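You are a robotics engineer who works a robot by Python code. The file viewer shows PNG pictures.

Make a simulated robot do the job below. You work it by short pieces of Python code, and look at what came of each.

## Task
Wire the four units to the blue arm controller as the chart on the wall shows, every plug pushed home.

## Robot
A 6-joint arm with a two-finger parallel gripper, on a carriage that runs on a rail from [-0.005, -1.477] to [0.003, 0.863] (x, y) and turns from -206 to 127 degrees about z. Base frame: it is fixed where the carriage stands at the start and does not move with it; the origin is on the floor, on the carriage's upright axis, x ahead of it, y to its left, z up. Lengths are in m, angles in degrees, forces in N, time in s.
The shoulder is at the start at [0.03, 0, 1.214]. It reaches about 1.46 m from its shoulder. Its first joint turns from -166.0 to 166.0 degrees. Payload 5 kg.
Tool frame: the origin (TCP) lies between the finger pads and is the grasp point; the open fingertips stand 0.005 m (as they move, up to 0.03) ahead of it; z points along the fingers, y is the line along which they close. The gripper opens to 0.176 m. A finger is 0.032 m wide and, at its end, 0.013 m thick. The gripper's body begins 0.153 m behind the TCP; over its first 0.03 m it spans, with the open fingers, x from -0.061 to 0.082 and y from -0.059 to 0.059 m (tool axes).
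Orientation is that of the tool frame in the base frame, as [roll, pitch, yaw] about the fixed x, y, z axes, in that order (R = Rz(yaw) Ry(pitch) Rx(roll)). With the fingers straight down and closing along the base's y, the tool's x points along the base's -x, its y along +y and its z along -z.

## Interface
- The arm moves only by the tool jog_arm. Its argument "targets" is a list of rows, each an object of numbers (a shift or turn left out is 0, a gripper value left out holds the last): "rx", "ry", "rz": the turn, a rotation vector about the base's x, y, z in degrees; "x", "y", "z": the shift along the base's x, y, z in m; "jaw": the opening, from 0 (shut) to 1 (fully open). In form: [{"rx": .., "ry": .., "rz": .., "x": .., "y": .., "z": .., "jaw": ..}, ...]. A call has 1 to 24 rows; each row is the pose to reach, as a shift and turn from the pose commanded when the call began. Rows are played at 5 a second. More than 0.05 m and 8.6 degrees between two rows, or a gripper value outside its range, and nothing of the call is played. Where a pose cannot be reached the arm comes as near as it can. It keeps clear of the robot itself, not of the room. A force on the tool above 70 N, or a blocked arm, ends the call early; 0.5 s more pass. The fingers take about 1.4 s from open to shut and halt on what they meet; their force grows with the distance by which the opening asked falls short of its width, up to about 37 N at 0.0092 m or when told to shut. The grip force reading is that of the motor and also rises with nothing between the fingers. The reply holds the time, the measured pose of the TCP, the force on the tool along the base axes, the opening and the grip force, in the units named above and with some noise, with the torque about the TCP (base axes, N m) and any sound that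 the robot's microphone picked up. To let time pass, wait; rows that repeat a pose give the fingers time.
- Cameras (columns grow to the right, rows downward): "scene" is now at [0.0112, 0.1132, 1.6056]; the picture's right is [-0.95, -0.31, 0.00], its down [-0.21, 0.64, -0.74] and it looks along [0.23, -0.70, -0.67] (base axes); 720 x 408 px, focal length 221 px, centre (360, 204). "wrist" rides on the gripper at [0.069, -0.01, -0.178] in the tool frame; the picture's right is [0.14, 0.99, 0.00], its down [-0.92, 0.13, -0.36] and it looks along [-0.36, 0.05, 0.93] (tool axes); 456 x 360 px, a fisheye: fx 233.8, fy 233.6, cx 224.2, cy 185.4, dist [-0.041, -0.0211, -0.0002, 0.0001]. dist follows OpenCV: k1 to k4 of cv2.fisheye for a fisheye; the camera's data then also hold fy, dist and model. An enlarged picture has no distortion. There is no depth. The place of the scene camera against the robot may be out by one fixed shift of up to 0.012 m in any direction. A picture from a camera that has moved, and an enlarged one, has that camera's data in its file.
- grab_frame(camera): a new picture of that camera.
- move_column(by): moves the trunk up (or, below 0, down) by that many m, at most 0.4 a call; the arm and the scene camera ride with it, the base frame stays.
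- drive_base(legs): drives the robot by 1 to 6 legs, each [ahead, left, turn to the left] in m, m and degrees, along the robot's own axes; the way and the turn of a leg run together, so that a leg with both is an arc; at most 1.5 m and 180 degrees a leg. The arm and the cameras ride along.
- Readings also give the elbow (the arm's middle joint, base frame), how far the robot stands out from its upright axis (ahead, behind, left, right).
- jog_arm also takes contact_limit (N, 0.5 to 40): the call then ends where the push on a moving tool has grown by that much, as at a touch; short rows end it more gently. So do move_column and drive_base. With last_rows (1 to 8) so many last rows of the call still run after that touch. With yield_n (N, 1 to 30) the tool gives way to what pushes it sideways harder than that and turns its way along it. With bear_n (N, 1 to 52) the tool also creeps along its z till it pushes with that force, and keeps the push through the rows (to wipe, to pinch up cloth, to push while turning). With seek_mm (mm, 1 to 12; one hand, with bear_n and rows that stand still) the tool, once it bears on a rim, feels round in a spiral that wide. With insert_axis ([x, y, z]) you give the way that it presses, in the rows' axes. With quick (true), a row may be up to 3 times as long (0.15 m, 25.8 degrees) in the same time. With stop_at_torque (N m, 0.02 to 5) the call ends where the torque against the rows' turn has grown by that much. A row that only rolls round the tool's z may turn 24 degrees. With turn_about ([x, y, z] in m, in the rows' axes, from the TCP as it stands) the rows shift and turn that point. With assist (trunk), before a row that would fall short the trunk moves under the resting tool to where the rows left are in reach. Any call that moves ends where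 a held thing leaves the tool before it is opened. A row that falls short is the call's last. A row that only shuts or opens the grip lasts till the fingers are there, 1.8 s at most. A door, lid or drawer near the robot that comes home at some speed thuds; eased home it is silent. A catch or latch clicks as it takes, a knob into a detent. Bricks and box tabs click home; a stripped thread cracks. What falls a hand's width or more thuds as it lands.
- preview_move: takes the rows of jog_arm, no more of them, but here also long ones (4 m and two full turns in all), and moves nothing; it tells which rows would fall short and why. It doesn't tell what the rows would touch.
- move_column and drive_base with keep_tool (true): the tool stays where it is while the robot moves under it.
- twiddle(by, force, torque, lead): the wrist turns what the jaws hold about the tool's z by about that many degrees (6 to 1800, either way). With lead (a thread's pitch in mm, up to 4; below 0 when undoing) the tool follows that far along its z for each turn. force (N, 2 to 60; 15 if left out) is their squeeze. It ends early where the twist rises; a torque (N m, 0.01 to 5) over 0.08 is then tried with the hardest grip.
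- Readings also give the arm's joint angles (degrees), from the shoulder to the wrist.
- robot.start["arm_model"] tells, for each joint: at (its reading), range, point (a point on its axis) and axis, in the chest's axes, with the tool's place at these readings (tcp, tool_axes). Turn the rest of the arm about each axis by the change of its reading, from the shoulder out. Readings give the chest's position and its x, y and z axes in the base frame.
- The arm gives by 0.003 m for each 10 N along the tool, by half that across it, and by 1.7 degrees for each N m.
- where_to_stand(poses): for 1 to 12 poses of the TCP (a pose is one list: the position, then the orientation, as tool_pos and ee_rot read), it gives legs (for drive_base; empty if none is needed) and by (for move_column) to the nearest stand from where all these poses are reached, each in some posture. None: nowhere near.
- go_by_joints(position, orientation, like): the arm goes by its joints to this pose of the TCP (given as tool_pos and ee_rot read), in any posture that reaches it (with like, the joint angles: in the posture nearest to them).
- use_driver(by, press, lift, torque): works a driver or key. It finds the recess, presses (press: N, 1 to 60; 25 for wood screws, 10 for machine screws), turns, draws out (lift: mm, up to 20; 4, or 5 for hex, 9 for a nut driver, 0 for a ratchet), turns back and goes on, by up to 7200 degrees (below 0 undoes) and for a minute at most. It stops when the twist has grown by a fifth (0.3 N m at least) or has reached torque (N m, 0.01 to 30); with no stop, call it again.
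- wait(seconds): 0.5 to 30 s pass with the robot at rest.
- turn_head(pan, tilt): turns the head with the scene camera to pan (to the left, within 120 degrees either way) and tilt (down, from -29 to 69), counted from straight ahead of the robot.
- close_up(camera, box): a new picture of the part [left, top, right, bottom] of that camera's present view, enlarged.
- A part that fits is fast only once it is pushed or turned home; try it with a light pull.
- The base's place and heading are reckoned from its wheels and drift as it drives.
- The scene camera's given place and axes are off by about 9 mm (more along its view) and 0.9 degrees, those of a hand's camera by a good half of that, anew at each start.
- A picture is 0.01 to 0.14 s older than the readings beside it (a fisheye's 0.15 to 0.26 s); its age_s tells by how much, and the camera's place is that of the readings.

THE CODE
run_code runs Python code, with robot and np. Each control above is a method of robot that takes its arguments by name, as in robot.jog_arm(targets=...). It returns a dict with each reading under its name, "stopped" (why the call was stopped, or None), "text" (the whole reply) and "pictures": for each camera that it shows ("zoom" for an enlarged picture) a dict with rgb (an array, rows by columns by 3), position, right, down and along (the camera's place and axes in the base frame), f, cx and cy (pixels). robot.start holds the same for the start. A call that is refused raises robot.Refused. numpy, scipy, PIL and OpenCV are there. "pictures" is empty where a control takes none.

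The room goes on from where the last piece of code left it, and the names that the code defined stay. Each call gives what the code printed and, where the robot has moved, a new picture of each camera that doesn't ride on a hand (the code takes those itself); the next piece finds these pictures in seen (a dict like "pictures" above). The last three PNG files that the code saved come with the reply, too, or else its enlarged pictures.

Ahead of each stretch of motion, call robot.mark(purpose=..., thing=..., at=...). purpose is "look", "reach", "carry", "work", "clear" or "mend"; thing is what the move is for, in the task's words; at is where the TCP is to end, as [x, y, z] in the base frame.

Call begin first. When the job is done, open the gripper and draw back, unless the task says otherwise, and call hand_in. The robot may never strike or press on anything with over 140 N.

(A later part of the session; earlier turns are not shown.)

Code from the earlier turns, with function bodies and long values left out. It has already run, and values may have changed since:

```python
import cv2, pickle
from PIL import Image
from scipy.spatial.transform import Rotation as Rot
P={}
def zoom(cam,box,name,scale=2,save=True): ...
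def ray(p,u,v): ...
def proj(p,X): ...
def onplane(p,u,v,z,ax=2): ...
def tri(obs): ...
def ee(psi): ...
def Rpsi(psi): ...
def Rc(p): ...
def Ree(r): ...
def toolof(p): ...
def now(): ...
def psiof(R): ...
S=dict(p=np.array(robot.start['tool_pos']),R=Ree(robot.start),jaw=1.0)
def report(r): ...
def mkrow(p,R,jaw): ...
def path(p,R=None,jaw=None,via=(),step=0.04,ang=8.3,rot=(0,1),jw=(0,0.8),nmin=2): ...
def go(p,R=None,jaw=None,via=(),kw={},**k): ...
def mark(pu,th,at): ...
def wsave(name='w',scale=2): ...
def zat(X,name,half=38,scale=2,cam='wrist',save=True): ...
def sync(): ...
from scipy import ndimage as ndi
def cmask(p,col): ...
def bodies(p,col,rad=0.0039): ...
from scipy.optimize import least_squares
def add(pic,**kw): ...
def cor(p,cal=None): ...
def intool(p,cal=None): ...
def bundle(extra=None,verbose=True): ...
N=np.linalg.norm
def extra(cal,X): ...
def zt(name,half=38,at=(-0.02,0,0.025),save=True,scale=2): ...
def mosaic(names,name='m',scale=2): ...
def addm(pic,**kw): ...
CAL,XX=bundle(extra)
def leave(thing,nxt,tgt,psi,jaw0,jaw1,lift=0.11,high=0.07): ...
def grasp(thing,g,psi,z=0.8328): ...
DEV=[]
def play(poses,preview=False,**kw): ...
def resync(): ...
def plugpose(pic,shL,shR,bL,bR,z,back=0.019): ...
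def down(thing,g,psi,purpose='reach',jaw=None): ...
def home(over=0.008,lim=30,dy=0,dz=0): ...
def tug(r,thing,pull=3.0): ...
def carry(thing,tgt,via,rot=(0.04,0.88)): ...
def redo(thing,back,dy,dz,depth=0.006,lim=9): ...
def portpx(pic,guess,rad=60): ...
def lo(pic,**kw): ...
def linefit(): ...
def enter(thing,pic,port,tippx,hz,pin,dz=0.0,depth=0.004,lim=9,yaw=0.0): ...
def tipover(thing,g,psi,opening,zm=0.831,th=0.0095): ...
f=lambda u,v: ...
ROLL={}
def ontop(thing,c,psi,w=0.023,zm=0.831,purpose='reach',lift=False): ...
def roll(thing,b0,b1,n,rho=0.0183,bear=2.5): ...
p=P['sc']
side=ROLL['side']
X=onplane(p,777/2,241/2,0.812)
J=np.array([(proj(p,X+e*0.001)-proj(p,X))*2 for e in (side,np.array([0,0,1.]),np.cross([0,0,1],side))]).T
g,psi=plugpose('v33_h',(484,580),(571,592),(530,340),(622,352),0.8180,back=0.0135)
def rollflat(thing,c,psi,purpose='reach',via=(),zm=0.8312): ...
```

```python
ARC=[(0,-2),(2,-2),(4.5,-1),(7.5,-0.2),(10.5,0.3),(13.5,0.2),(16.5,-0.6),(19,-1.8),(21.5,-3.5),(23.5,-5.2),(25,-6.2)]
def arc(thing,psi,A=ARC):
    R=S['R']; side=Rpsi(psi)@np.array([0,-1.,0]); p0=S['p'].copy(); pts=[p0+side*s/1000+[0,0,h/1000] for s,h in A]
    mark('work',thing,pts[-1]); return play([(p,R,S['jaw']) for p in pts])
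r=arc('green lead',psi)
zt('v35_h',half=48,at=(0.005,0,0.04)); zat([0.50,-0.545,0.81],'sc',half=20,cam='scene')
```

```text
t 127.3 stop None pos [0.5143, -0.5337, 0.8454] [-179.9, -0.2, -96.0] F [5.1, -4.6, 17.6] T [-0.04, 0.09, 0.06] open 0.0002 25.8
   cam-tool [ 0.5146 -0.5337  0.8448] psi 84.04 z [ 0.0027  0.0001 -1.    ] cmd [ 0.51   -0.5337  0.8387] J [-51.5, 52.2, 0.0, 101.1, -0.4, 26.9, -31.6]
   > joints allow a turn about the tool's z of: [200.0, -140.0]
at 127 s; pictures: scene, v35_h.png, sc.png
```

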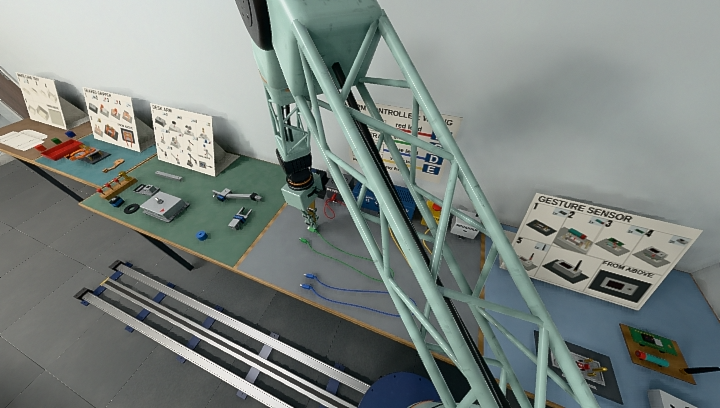

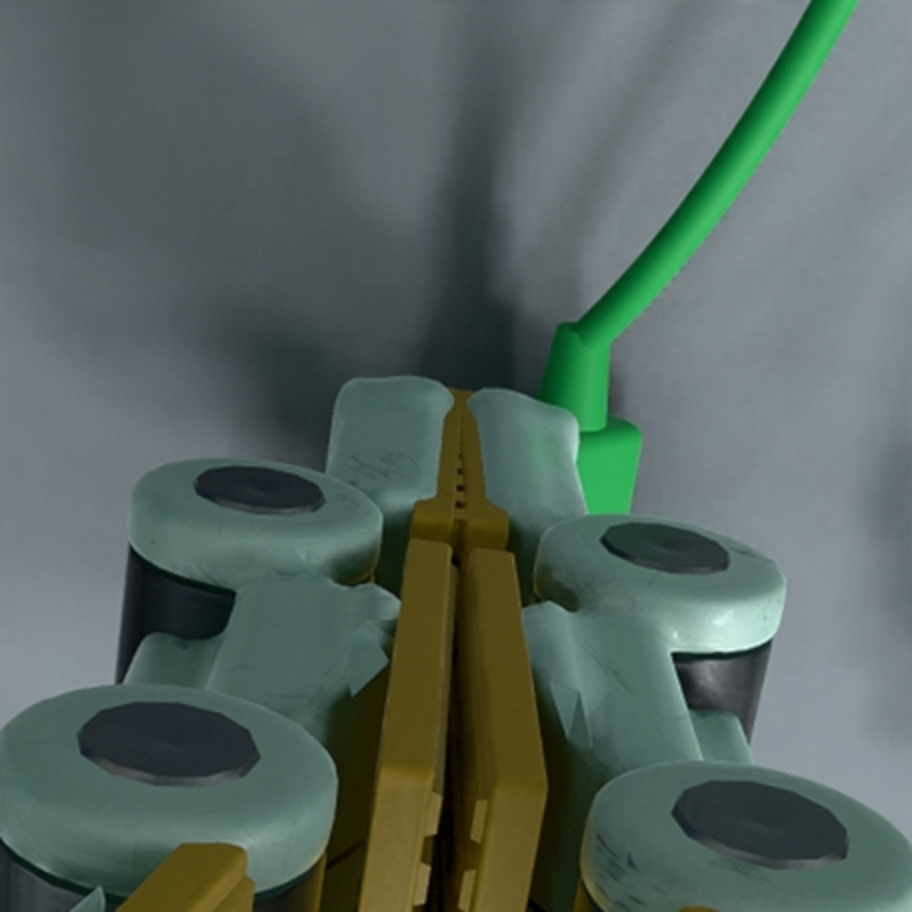

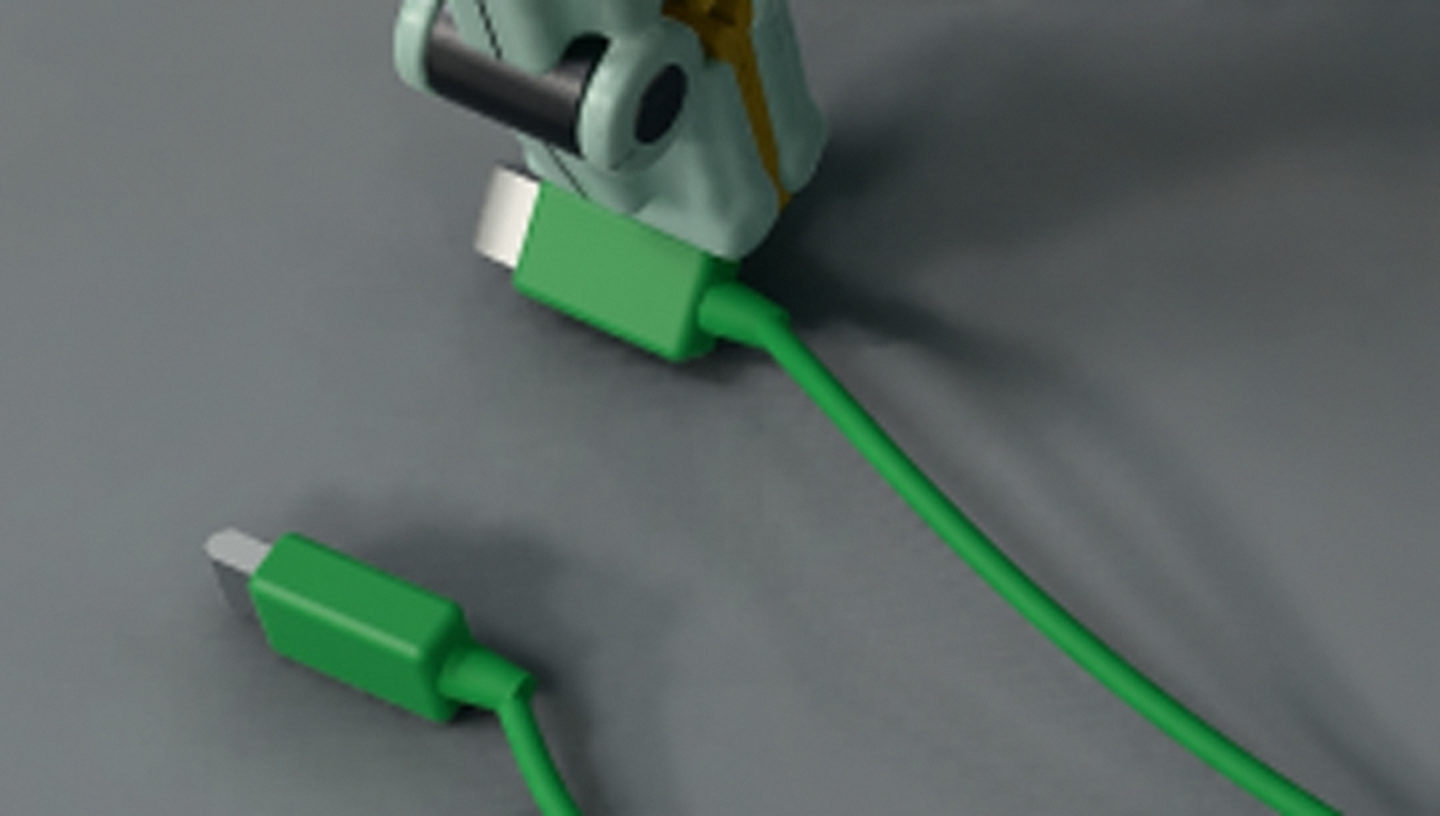

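```python
r=arc('green lead',psi,[(3,1.2),(6,1.0),(9,0.3),(11.5,-0.4),(13,-0.8)])
zt('v36_h',half=48,at=(0.005,0,0.04)); zat([0.50,-0.545,0.81],'sc',half=20,cam='scene'); zat([0.48,-0.62,0.81],'sc2',half=50,cam='scene')
```

```text
t 128.6 stop None pos [0.5254, -0.5348, 0.8377] [-179.9, -0.3, -96.1] F [-0.7, -0.8, 0.5] T [0.02, -0.02, -0.02] open 0.0002 25.4
   cam-tool [ 0.5255 -0.534   0.8377] psi 84.08 z [ 0.003  -0.0025 -1.    ] cmd [ 0.523  -0.5351  0.8379] J [-50.8, 52.9, 0.0, 100.1, -0.5, 27.2, -32.1]
   > joints allow a turn about the tool's z of: [200.0, -140.0]
at 129 s; pictures: scene, v36_h.png, sc.png, sc2.png
```

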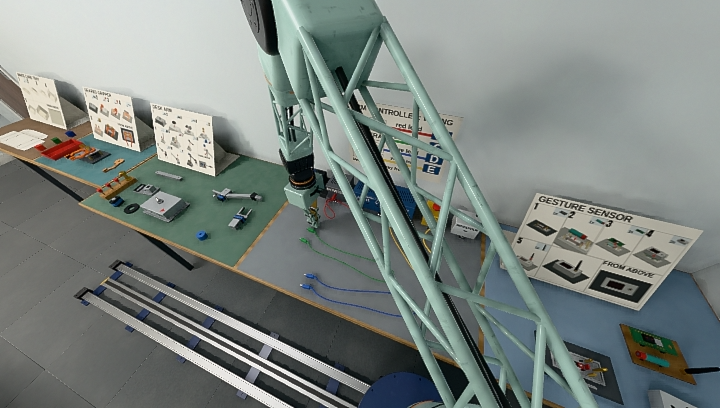

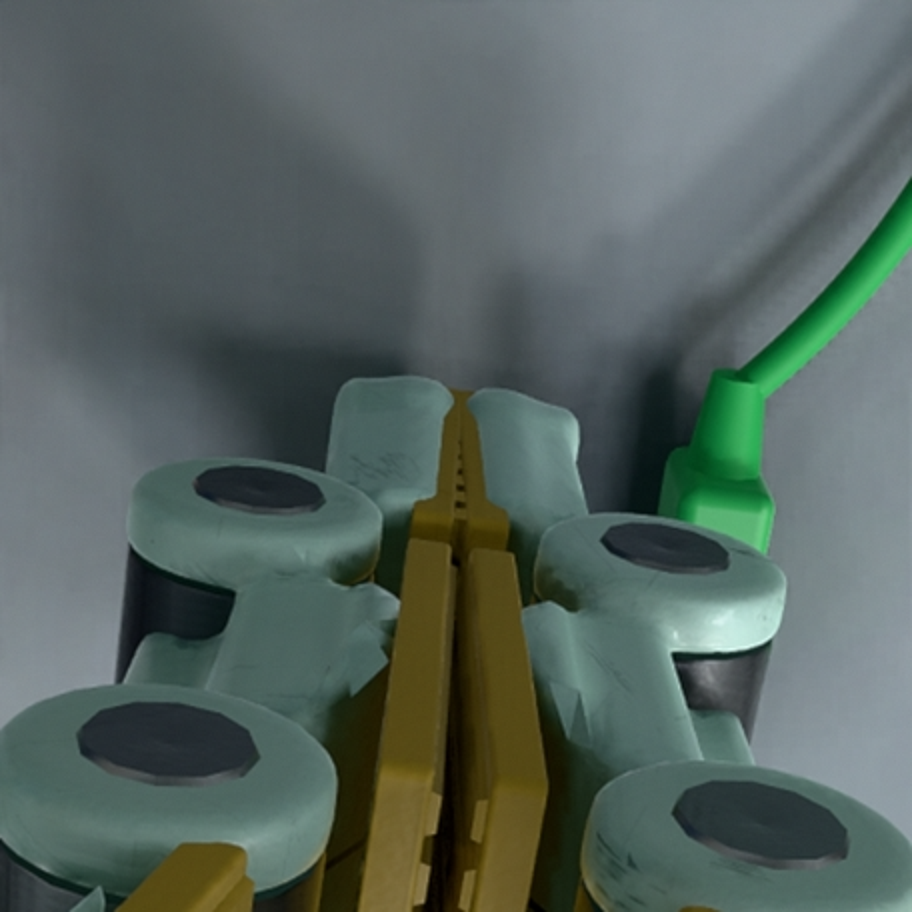

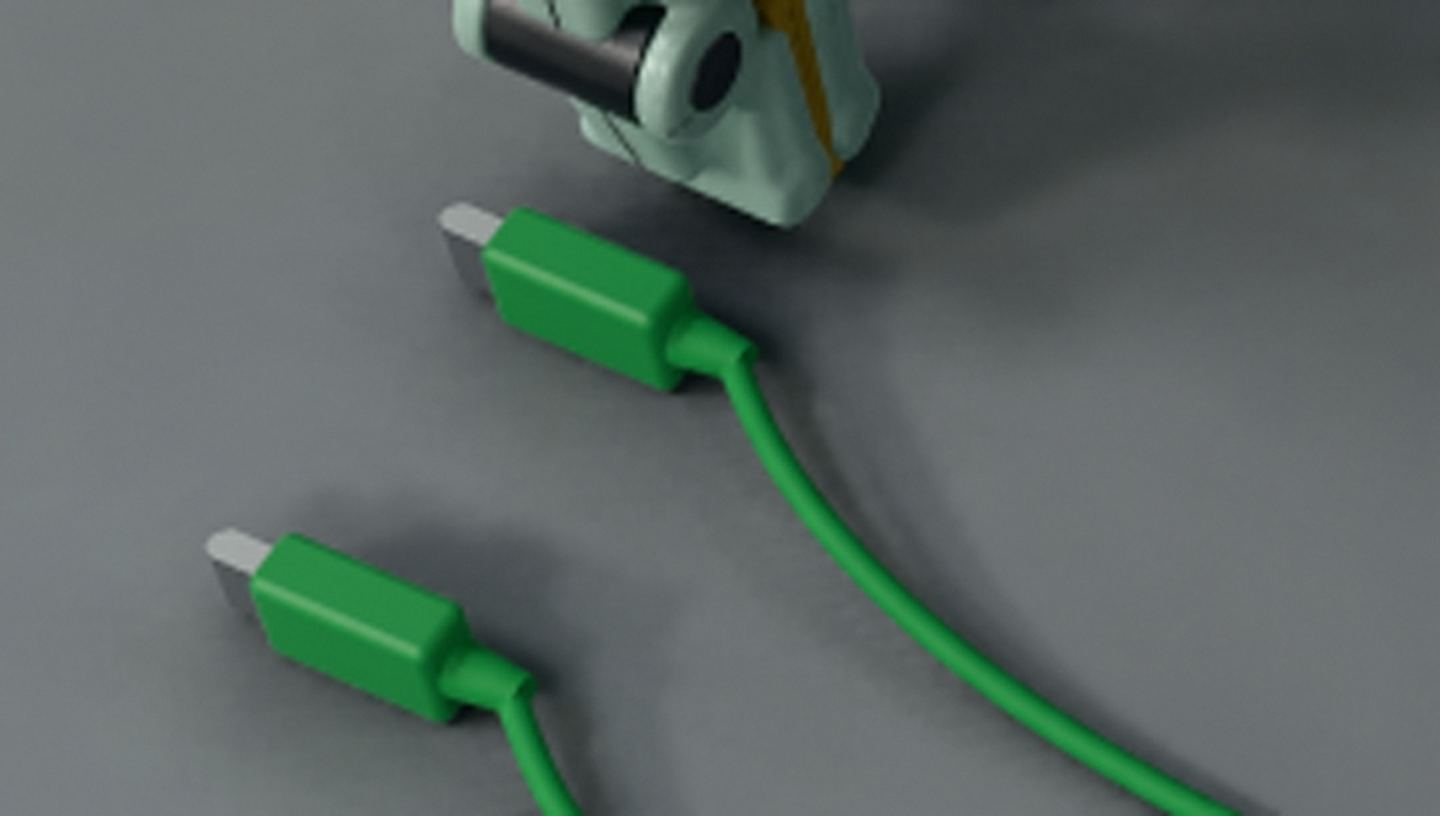

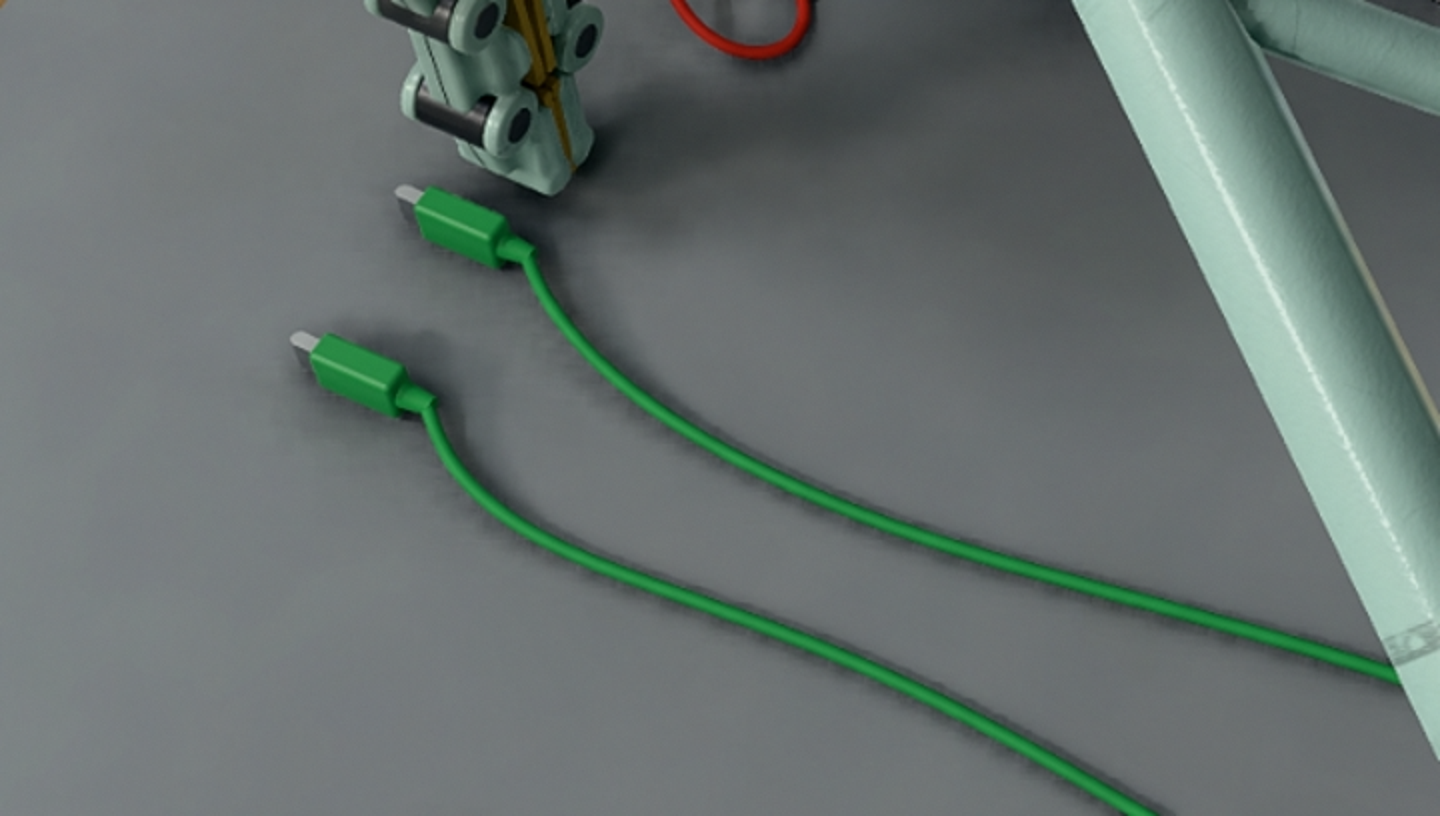

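```python
p=P['sc']; f=lambda a,z=0.8175:onplane(p,a[0]/2,a[1]/2,z)
G1=np.array([f(a) for a in [(250,578),(288,533),(425,655),(462,608)]]); G2=np.array([f(a) for a in [(483,252),(521,207),(650,322),(686,277)]])
d1=XX['g1t']-XX['g1r']; d1[2]=0; d1/=N(d1); off=(XX['g1t']-0.0095*d1)-G1[:2].mean(0); off[2]=0
ang=lambda G:np.degrees(np.arctan2(*(G[:2].mean(0)-G[2:].mean(0))[[1,0]]))
sh2=G2[:2].mean(0)+off; psi2=ang(G2)-ang(G1)+np.degrees(np.arctan2(d1[1],d1[0])); print(off,sh2,psi2,N(G2[0]-G2[1]),N(G2[0]-G2[2]))
print(np.array(DEV))
def Rlean(psi,phi):
    d=np.array([np.cos(np.radians(psi)),np.sin(np.radians(psi)),0]); return Rot.from_rotvec(-np.radians(phi)*d).as_matrix()@Rpsi(psi)
EDGE=np.array([0,-0.0095,0.0292]); ZM=0.8015
d=Rpsi(psi2)@[-1,0,0]; e=sh2-0.020*d; e[2]=ZM+0.0165+0.008; RL=Rlean(psi2,32)
tgt=e-RL@EDGE
qL=path(tgt,RL,jaw=0.019/0.176,via=[S['p']+[0,0,0.035],tgt+[0,0,0.01]],step=0.012,ang=6,rot=(0.2,1)); print(len(qL),tgt)
play(qL,preview=True)
zat([0.30,-0.625,0.81],'vb',half=22,scale=3)
```

```text
[-0.0133 -0.0084  0.    ] [ 0.4978 -0.5158  0.8175] 85.5768577291029 0.008419896518632794 0.026638168531764286
[[ 0.0026 -0.0008  0.     -0.3195 -0.167  -0.0096]
 [ 0.0025  0.0007 -0.0001 -0.3089 -0.0676 -0.0098]]
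7 [ 0.4728 -0.5339  0.8457]
every row is in reach
at 129 s; pictures: scene, vb.png
```

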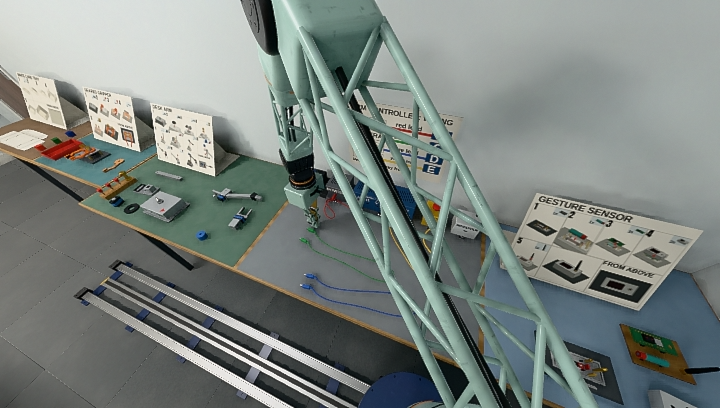

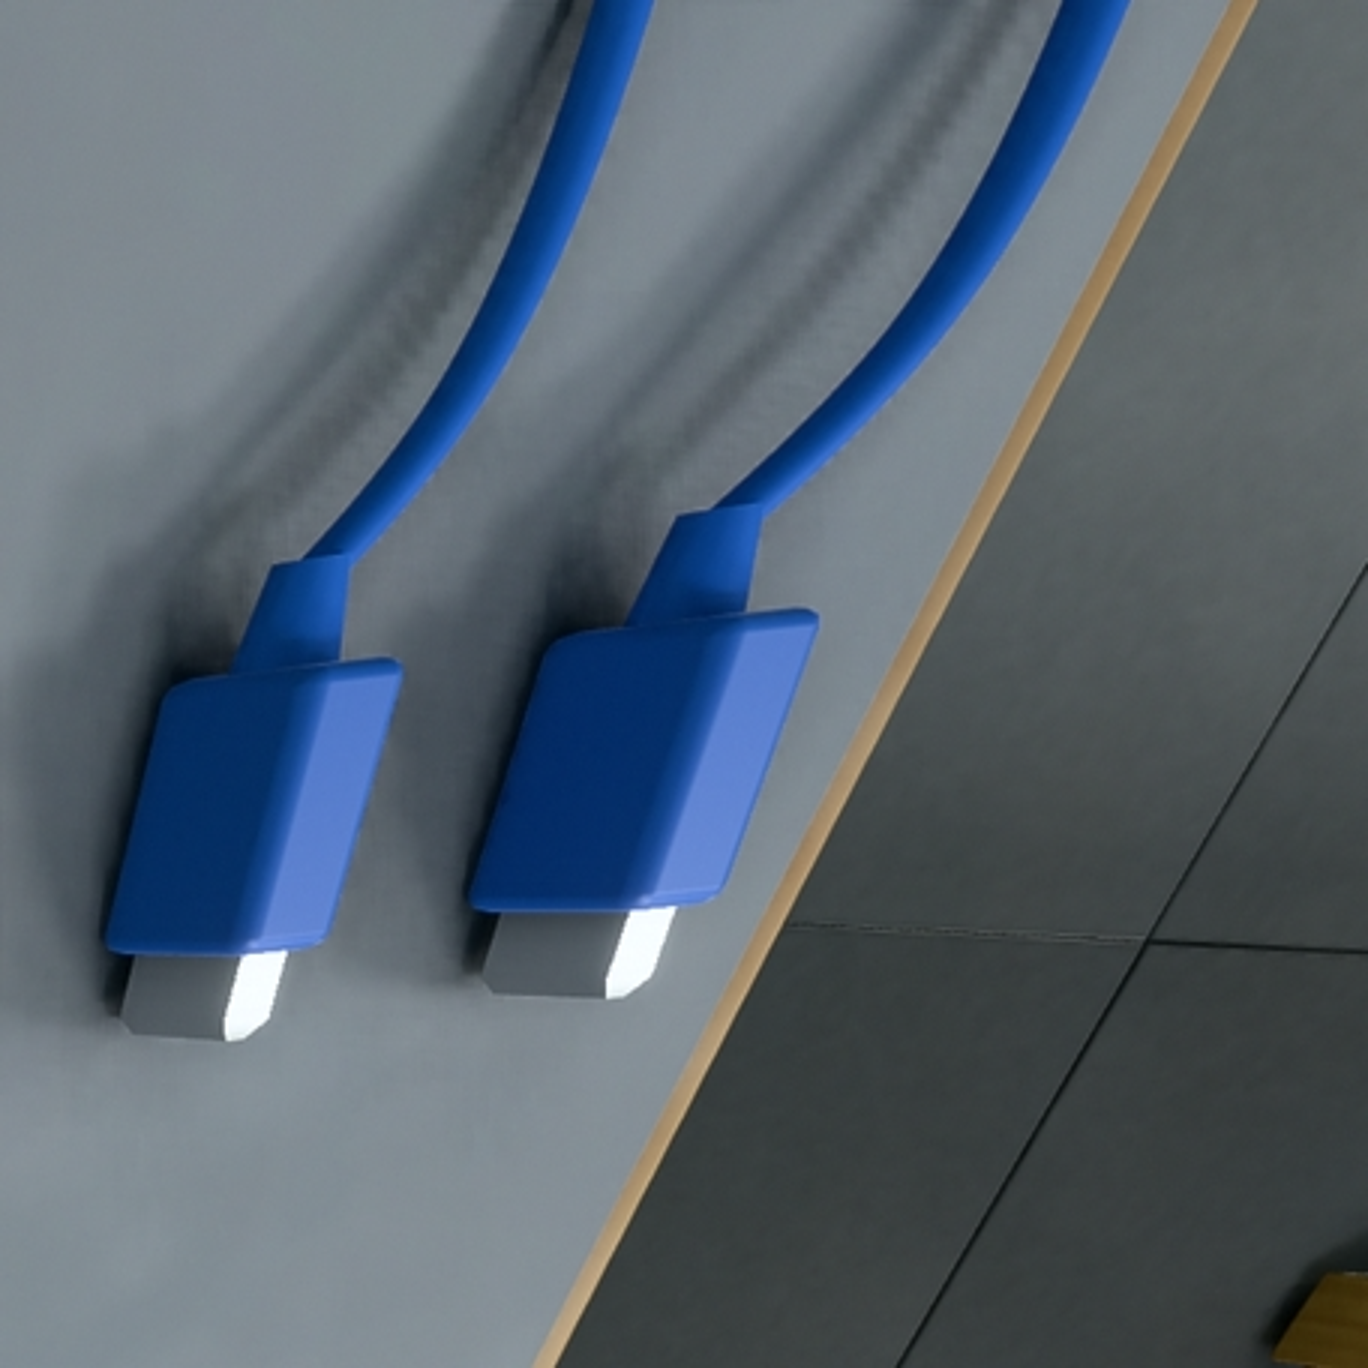

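```python
q=cor(P['vb']); n=np.array([np.cos(np.radians(8.3)),np.sin(np.radians(8.3)),0])
a=onplane(q,362/3,810/3,0.818); b=onplane(q,132/3,810/3,0.818); o,dd=ray(q,250/3,810/3); tt=abs(dd@n/dd[2]); span=(b-a)@n
print('span',span,'tan',tt,'height if 9.5 thick, r=1.3',(span-0.0095+2*0.0013*(1+tt-np.hypot(1,tt)))/tt)
resync()
tgt=e-RL@EDGE
mark('mend','green lead',tgt)
qL=path(tgt,RL,jaw=0.019/0.176,via=[S['p']+[0,0,0.04],tgt+[0.005,0,0.012]],step=0.012,ang=5,rot=(0.15,1))
r=play(qL)
zt('v37_h',half=40,at=(0.0,0,0.04)); zat([0.49,-0.54,0.82],'sc',half=20,cam='scene')
```

```text
span 0.02336636558551518 tan 0.9833537501175643 height if 9.5 thick, r=1.3 0.015636901169846555
resync [ 0.0025 -0.0001 -0.0001 -0.3142 -0.1173 -0.0097]
t 130.7 stop None pos [0.4729, -0.5354, 0.8457] [-148.3, 0.3, -94.7] F [0.8, 0.5, -0.4] T [0.05, 0.06, 0.03] open 0.0183 0.1
   cam-tool [ 0.4734 -0.5344  0.8464] psi 85.51 z [ 0.5253 -0.0338 -0.8502] cmd [ 0.4728 -0.5339  0.8457] J [-66.2, 52.2, 0.0, 114.8, -87.2, 29.8, 65.2]
   > joints allow a turn about the tool's z of: [100.0, -240.0]
at 131 s; pictures: scene, v37_h.png, sc.png
```

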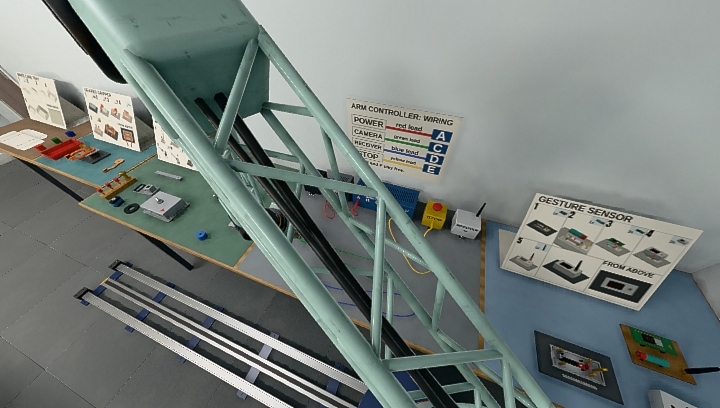

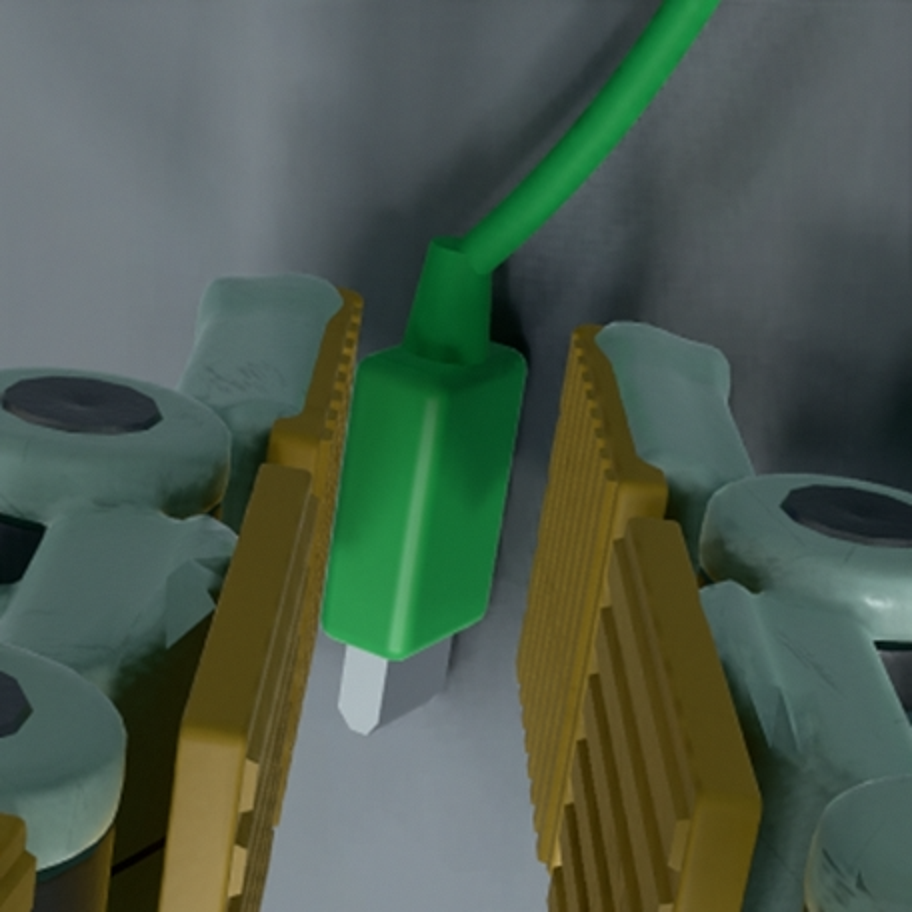

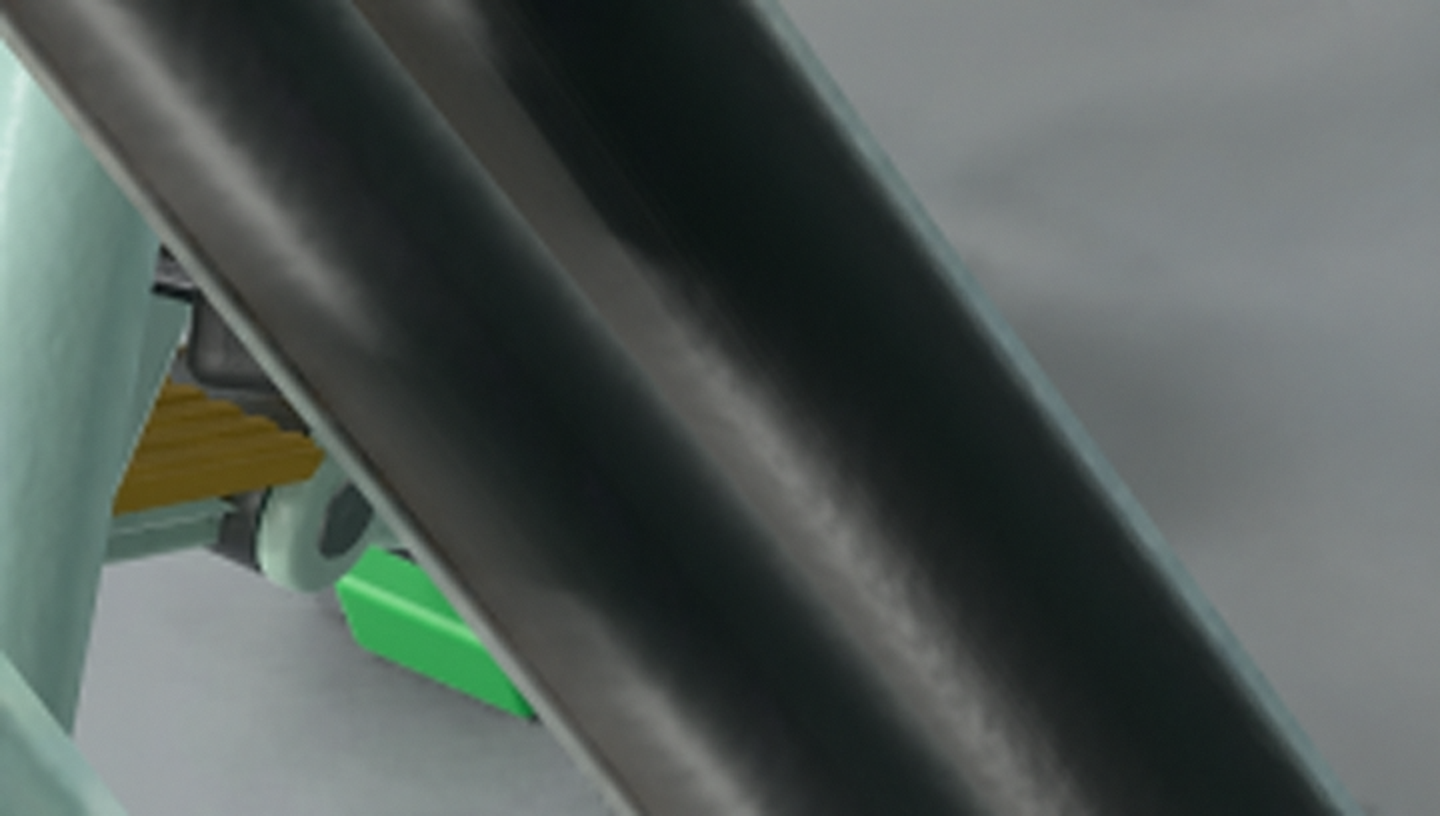

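```python
p0=S['p'].copy(); mark('mend','green lead',p0-[0,0,0.008])
r=play([(p0-[0,0,dz],S['R'],S['jaw']) for dz in (0.003,0.0055,0.0075,0.009,0.0105,0.012,0.013)],contact_limit=2.5)
zt('v38_h',half=40,at=(0.0,0,0.04))
```

```text
t 132.4 stop stopped in row 6: the force on the tool changed by as much as was asked; the commanded pose now lies on the row's line, as far along as the tool got pos [0.4738, -0.5345, 0.8381] [-148.2, 0.4, -94.6] F [0.0, -0.3, 0.6] T [-0.03, 0.0, -0.02] open 0.0183 0.3
   cam-tool [ 0.4727 -0.5351  0.8379] psi 85.58 z [ 0.528  -0.0363 -0.8485] cmd [ 0.4728 -0.5339  0.838 ] J [-66.4, 53.0, 0.0, 114.6, -88.2, 30.0, 66.4]
   > joints allow a turn about the tool's z of: [100.0, -240.0]
   > stopped in row 6: the force on the tool changed by as much as was asked; the commanded pose now lies on the row's line, as far along as the tool got
at 132 s; pictures: scene, v38_h.png
```

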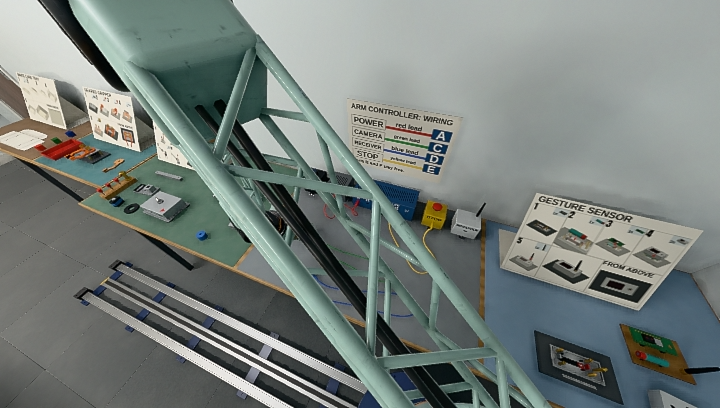

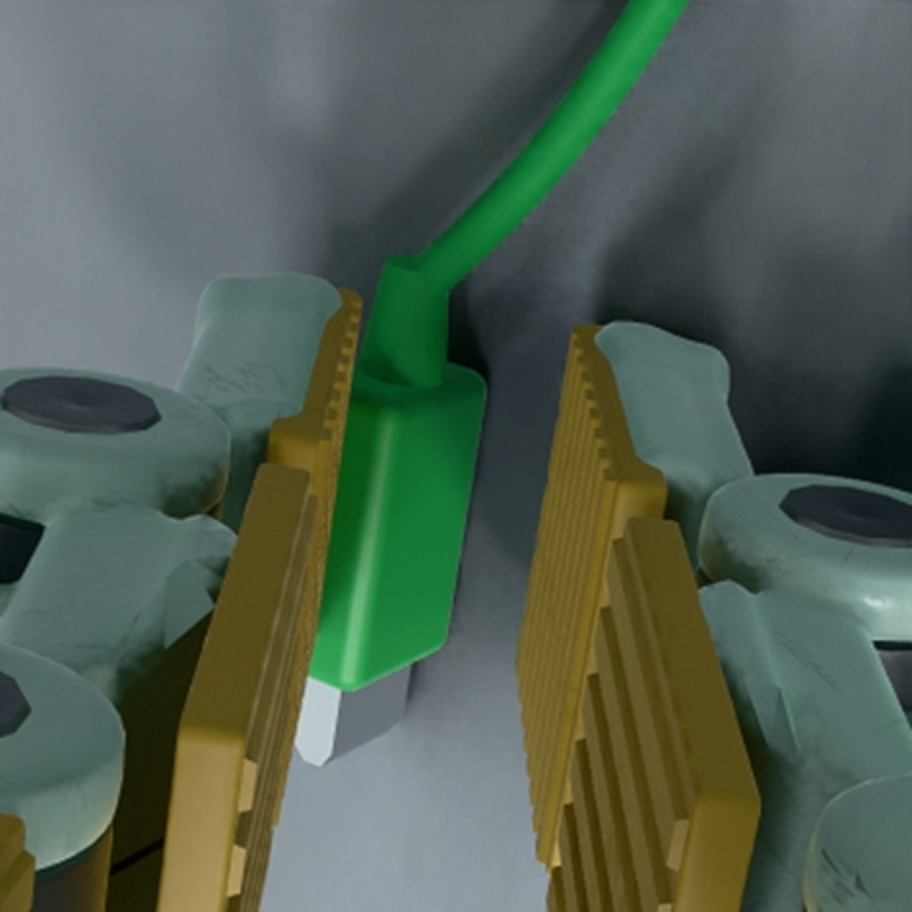

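```python
side=Rpsi(psi2)@np.array([0,-1.,0]); UP=np.array([0,0,1.])
PIV=S['p']+side*0.0048-UP*0.0162      # TCP place if the pad edge were at the pivot
def at(beta,rho): b=np.radians(beta); return PIV+rho*(side*np.sin(b)+UP*np.cos(b))
mark('work','green lead',at(22,0.0149))
r=play([(at(b,0.0149),S['R'],S['jaw']) for b in (-17,-10,-2,6,14,20)])
zt('v39_h',half=40,at=(0.0,0,0.04))
```

```text
t 134.0 stop None pos [0.4838, -0.5357, 0.8362] [-147.9, 0.3, -94.6] F [1.3, -0.6, 4.8] T [0.0, -0.09, -0.02] open 0.0186 1.5
   cam-tool [ 0.4826 -0.5341  0.8357] psi 85.53 z [ 0.5315 -0.037  -0.8462] cmd [ 0.4826 -0.5347  0.8358] J [-65.7, 53.2, 0.0, 114.2, -88.7, 30.0, 66.2]
   > joints allow a turn about the tool's z of: [100.0, -240.0]
at 134 s; pictures: scene, v39_h.png
```

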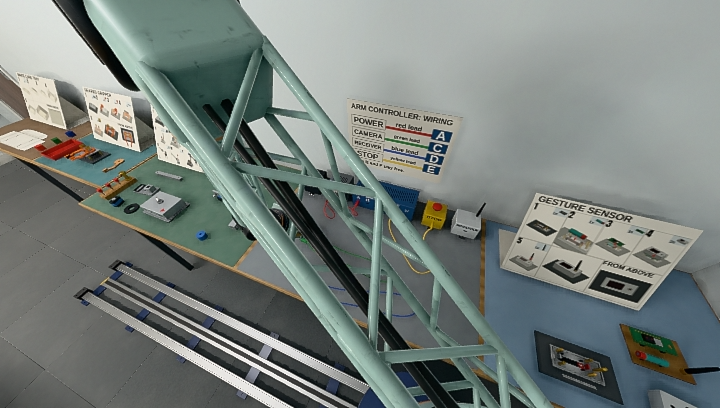

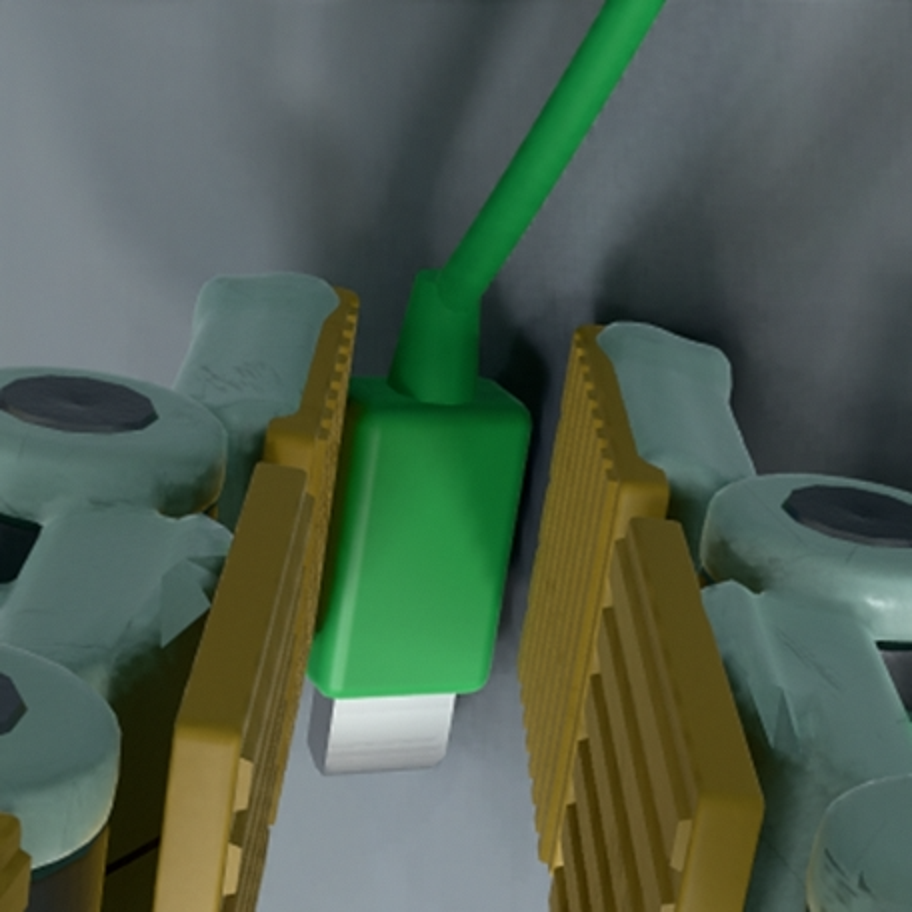

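```python
r=play([(at(b,0.0149),S['R'],S['jaw']) for b in (25,29,33)])
zt('v40_h',half=40,at=(0.0,0,0.04))
```

```text
t 135.0 stop None pos [0.4852, -0.5353, 0.8351] [-147.9, 0.3, -94.6] F [1.1, -0.1, 6.1] T [-0.06, -0.06, -0.01] open 0.0186 2.2
   cam-tool [ 0.4847 -0.5346  0.8342] psi 85.63 z [ 0.5309 -0.0346 -0.8467] cmd [ 0.4857 -0.5349  0.8343] J [-65.5, 53.3, 0.0, 114.0, -88.8, 30.0, 66.1]
   > joints allow a turn about the tool's z of: [100.0, -240.0]
at 135 s; pictures: scene, v40_h.png
```

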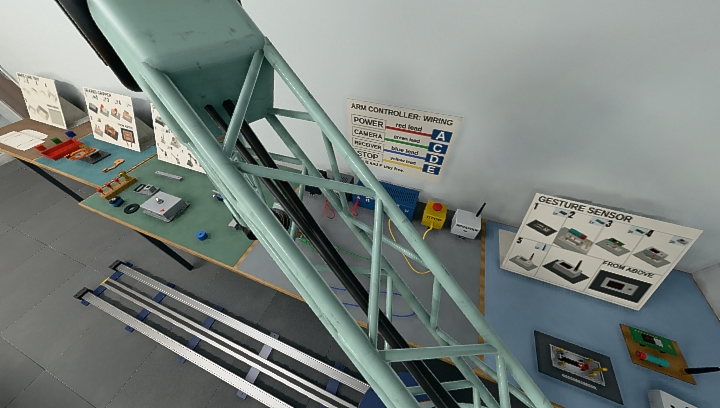

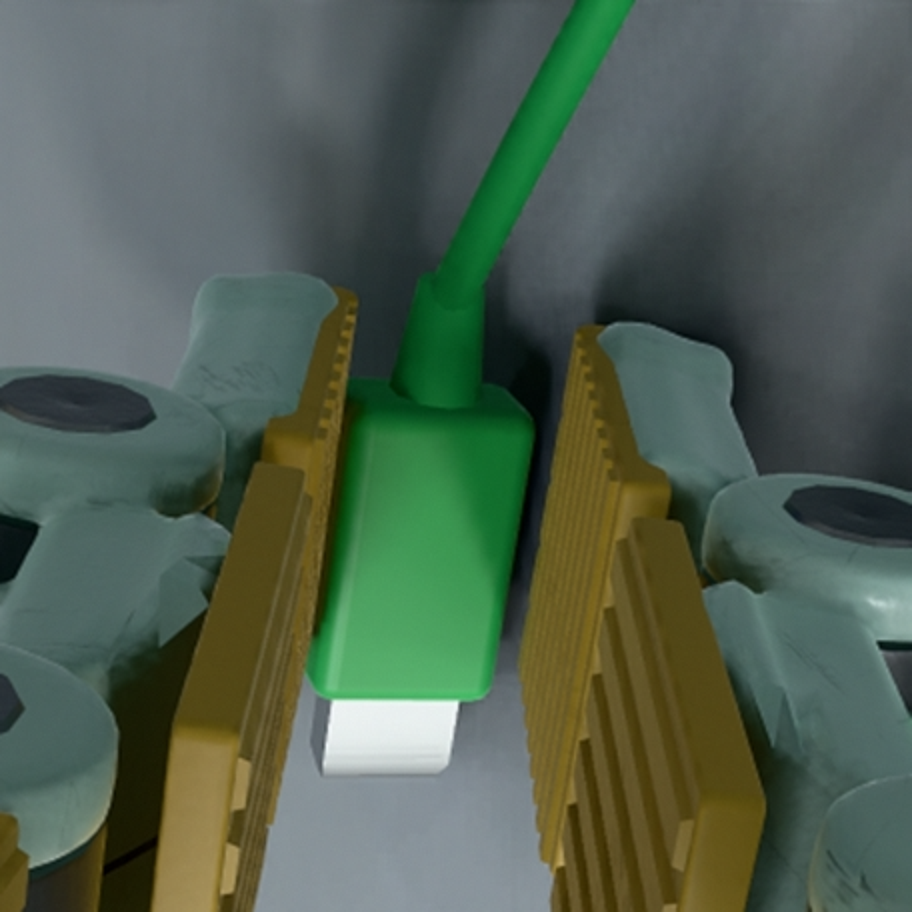

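```python
from scipy.spatial import ConvexHull
def sphere(n=120):
    i=np.arange(n)+.5; ph=np.arccos(1-2*i/n); th=np.pi*(1+5**.5)*i; return np.c_[np.cos(th)*np.sin(ph),np.sin(th)*np.sin(ph),np.cos(ph)]
SP=sphere(); SG=np.array([[a,b,c] for a in(-1,1) for b in(-1,1) for c in(-1,1)],float)
DIM=np.array([0.028,0.016,0.0095,0.0014])
def soft(p,col):
    im=p['rgb'].astype(float)+1; 
    return (im[...,1]-im[...,0])/(im[...,1]+im[...,0]) if col=='green' else (im[...,2]-im[...,0])/(im[...,2]+im[...,0])
def projN(q,X):
    d=X-q['position']; z=d@q['along']; return np.c_[q['cx']+q['f']*(d@q['right'])/z,q['cy']+q['f']*(d@q['down'])/z]
def Rplug(a): return Rot.from_euler('xyz',[90-a[0],a[1],a[2]],degrees=True).as_matrix()   # a: alpha, pitch, yaw ; plug y = wide way, x = backwards
def edgepts(pic,col):
    s=cv2.resize(soft(P[pic],col),None,fx=4,fy=4,interpolation=cv2.INTER_CUBIC); m=(s>(0.27 if col=='green' else 0.33)).astype(np.uint8)
    return np.vstack([c[::4,0,:] for c in cv2.findContours(m,cv2.RETR_EXTERNAL,cv2.CHAIN_APPROX_NONE)[0] if len(c)>400])/4+0.125
def sdist(q,c,a,dim,pts):
    V=((SG*(dim[:3]/2-dim[3]))[:,None,:]+dim[3]*SP[None]).reshape(-1,3)@Rplug(a).T+c
    uv=projN(q,V); h=ConvexHull(uv); return (pts@h.equations[:,:2].T+h.equations[:,2]).max(1),uv[h.vertices]
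def fitplug(pics,inits,col='green',dims=False,pitch=0.5,draw='fit'):
    qs=[intool(P[p]) for p in pics]; E=[edgepts(p,col) for p in pics]
    for i,p in enumerate(pics):
        im=P[p]['rgb'].astype(int); pad=ndi.binary_dilation((im[...,0]>im[...,2]+25)&(im[...,0]>im[...,1]),iterations=3)
        E[i]=E[i][~pad[E[i][:,1].astype(int).clip(0,455),E[i][:,0].astype(int).clip(0,455)]]
    z=np.r_[DIM*1000,np.ravel([[*(np.array(c)*1000),a,0,0] for c,a in inits])]; z0=z.copy()
    for gate in (14,6,2.5,1.5):
        sel=[e[np.abs(sdist(q,z[4+6*i:7+6*i]/1000,z[7+6*i:10+6*i],z[:4]/1000,e)[0])<gate] for i,(q,e) in enumerate(zip(qs,E))]
        def f(z):
            r=[sdist(q,z[4+6*i:7+6*i]/1000,z[7+6*i:10+6*i],z[:4]/1000,e)[0] for i,(q,e) in enumerate(zip(qs,sel))]
            r=np.concatenate(r)/0.3; r=np.sign(r)*np.sqrt(2*(np.sqrt(1+r*r)-1))
            return np.r_[r,(z[:4]-z0[:4])*(0.5 if dims and gate<10 else 300),z[8::6]/pitch*10,(z[6]-z0[6])*(50 if dims else 0),(z[7]-z0[7])*(20 if dims else 0),(z[6::6]-z0[6::6])*(5 if gate>5 else 0)]
        z=least_squares(f,z,diff_step=None,x_scale=1,jac='3-point').x
    out=[]
    for i,p in enumerate(pics):
        c,a=z[4+6*i:7+6*i],z[7+6*i:10+6*i]; R=Rplug(a); out.append((c/1000,a))
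        print(p,'centre',c.round(2),'alpha,pitch,yaw',a.round(1),'corners(y,z)',{n:(c+R@(np.array([0,sy*z[1],sz*z[2]])/2))[1:].round(1) for n,sy,sz in [('TL',-1,-1),('BL',1,-1),('TR',-1,1),('BR',1,1)]})
        im=cv2.resize(P[p]['rgb'],None,fx=2,fy=2,interpolation=cv2.INTER_CUBIC); cv2.polylines(im,[np.round((sdist(qs[i],c/1000,a,z[:4]/1000,E[i])[1]*2-.5)*16).astype(np.int32)],True,(255,0,255),1,cv2.LINE_AA,4)
        P['_f%d'%i]=dict(rgb=im)
    if dims: print('dims',z[:4])
    if draw: 
        if len(pics)>1: mosaic(['_f%d'%i for i in range(len(pics))],draw,1)
        else: Image.fromarray(P['_f0']['rgb']).save(draw+'.png')
    return out,z[:4]/1000
o,dm=fitplug(['v38_h','v39_h','v40_h','v33_h'],[([-0.006,-0.0048,0.036],32),([-0.006,-0.0018,0.032],68),([-0.006,-0.0015,0.0315],74),([-0.002,0.0062,0.032],0)],dims=True)
```

```text
v38_h centre [-5.81 -4.97 36.  ] alpha,pitch,yaw [31.9  0.   0.7] corners(y,z) {'TL': array([-5.5, 26.2]), 'BL': array([ 3.6, 40.8]), 'TR': array([-13.6,  31.2]), 'BR': array([-4.5, 45.8])}
v39_h centre [-5.01 -0.52 32.29] alpha,pitch,yaw [36.2  0.   0.9] corners(y,z) {'TL': array([-1.7, 22.5]), 'BL': array([ 8.4, 36.4]), 'TR': array([-9.4, 28.2]), 'BR': array([ 0.7, 42. ])}
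v40_h centre [-6.06 -1.62 31.81] alpha,pitch,yaw [66.4  0.   3.1] corners(y,z) {'TL': array([-7.6, 24. ]), 'BL': array([ 8.2, 30.9]), 'TR': array([-11.4,  32.7]), 'BR': array([ 4.3, 39.6])}
v33_h centre [-0.81  5.4  33.29] alpha,pitch,yaw [-1.4  0.   3.7] corners(y,z) {'TL': array([10.4, 24.8]), 'BL': array([10., 42.]), 'TR': array([ 0.9, 24.6]), 'BR': array([ 0.4, 41.8])}
dims [28.5638 17.1926  9.5339  1.6672]
at 135 s; pictures: fit.png
```

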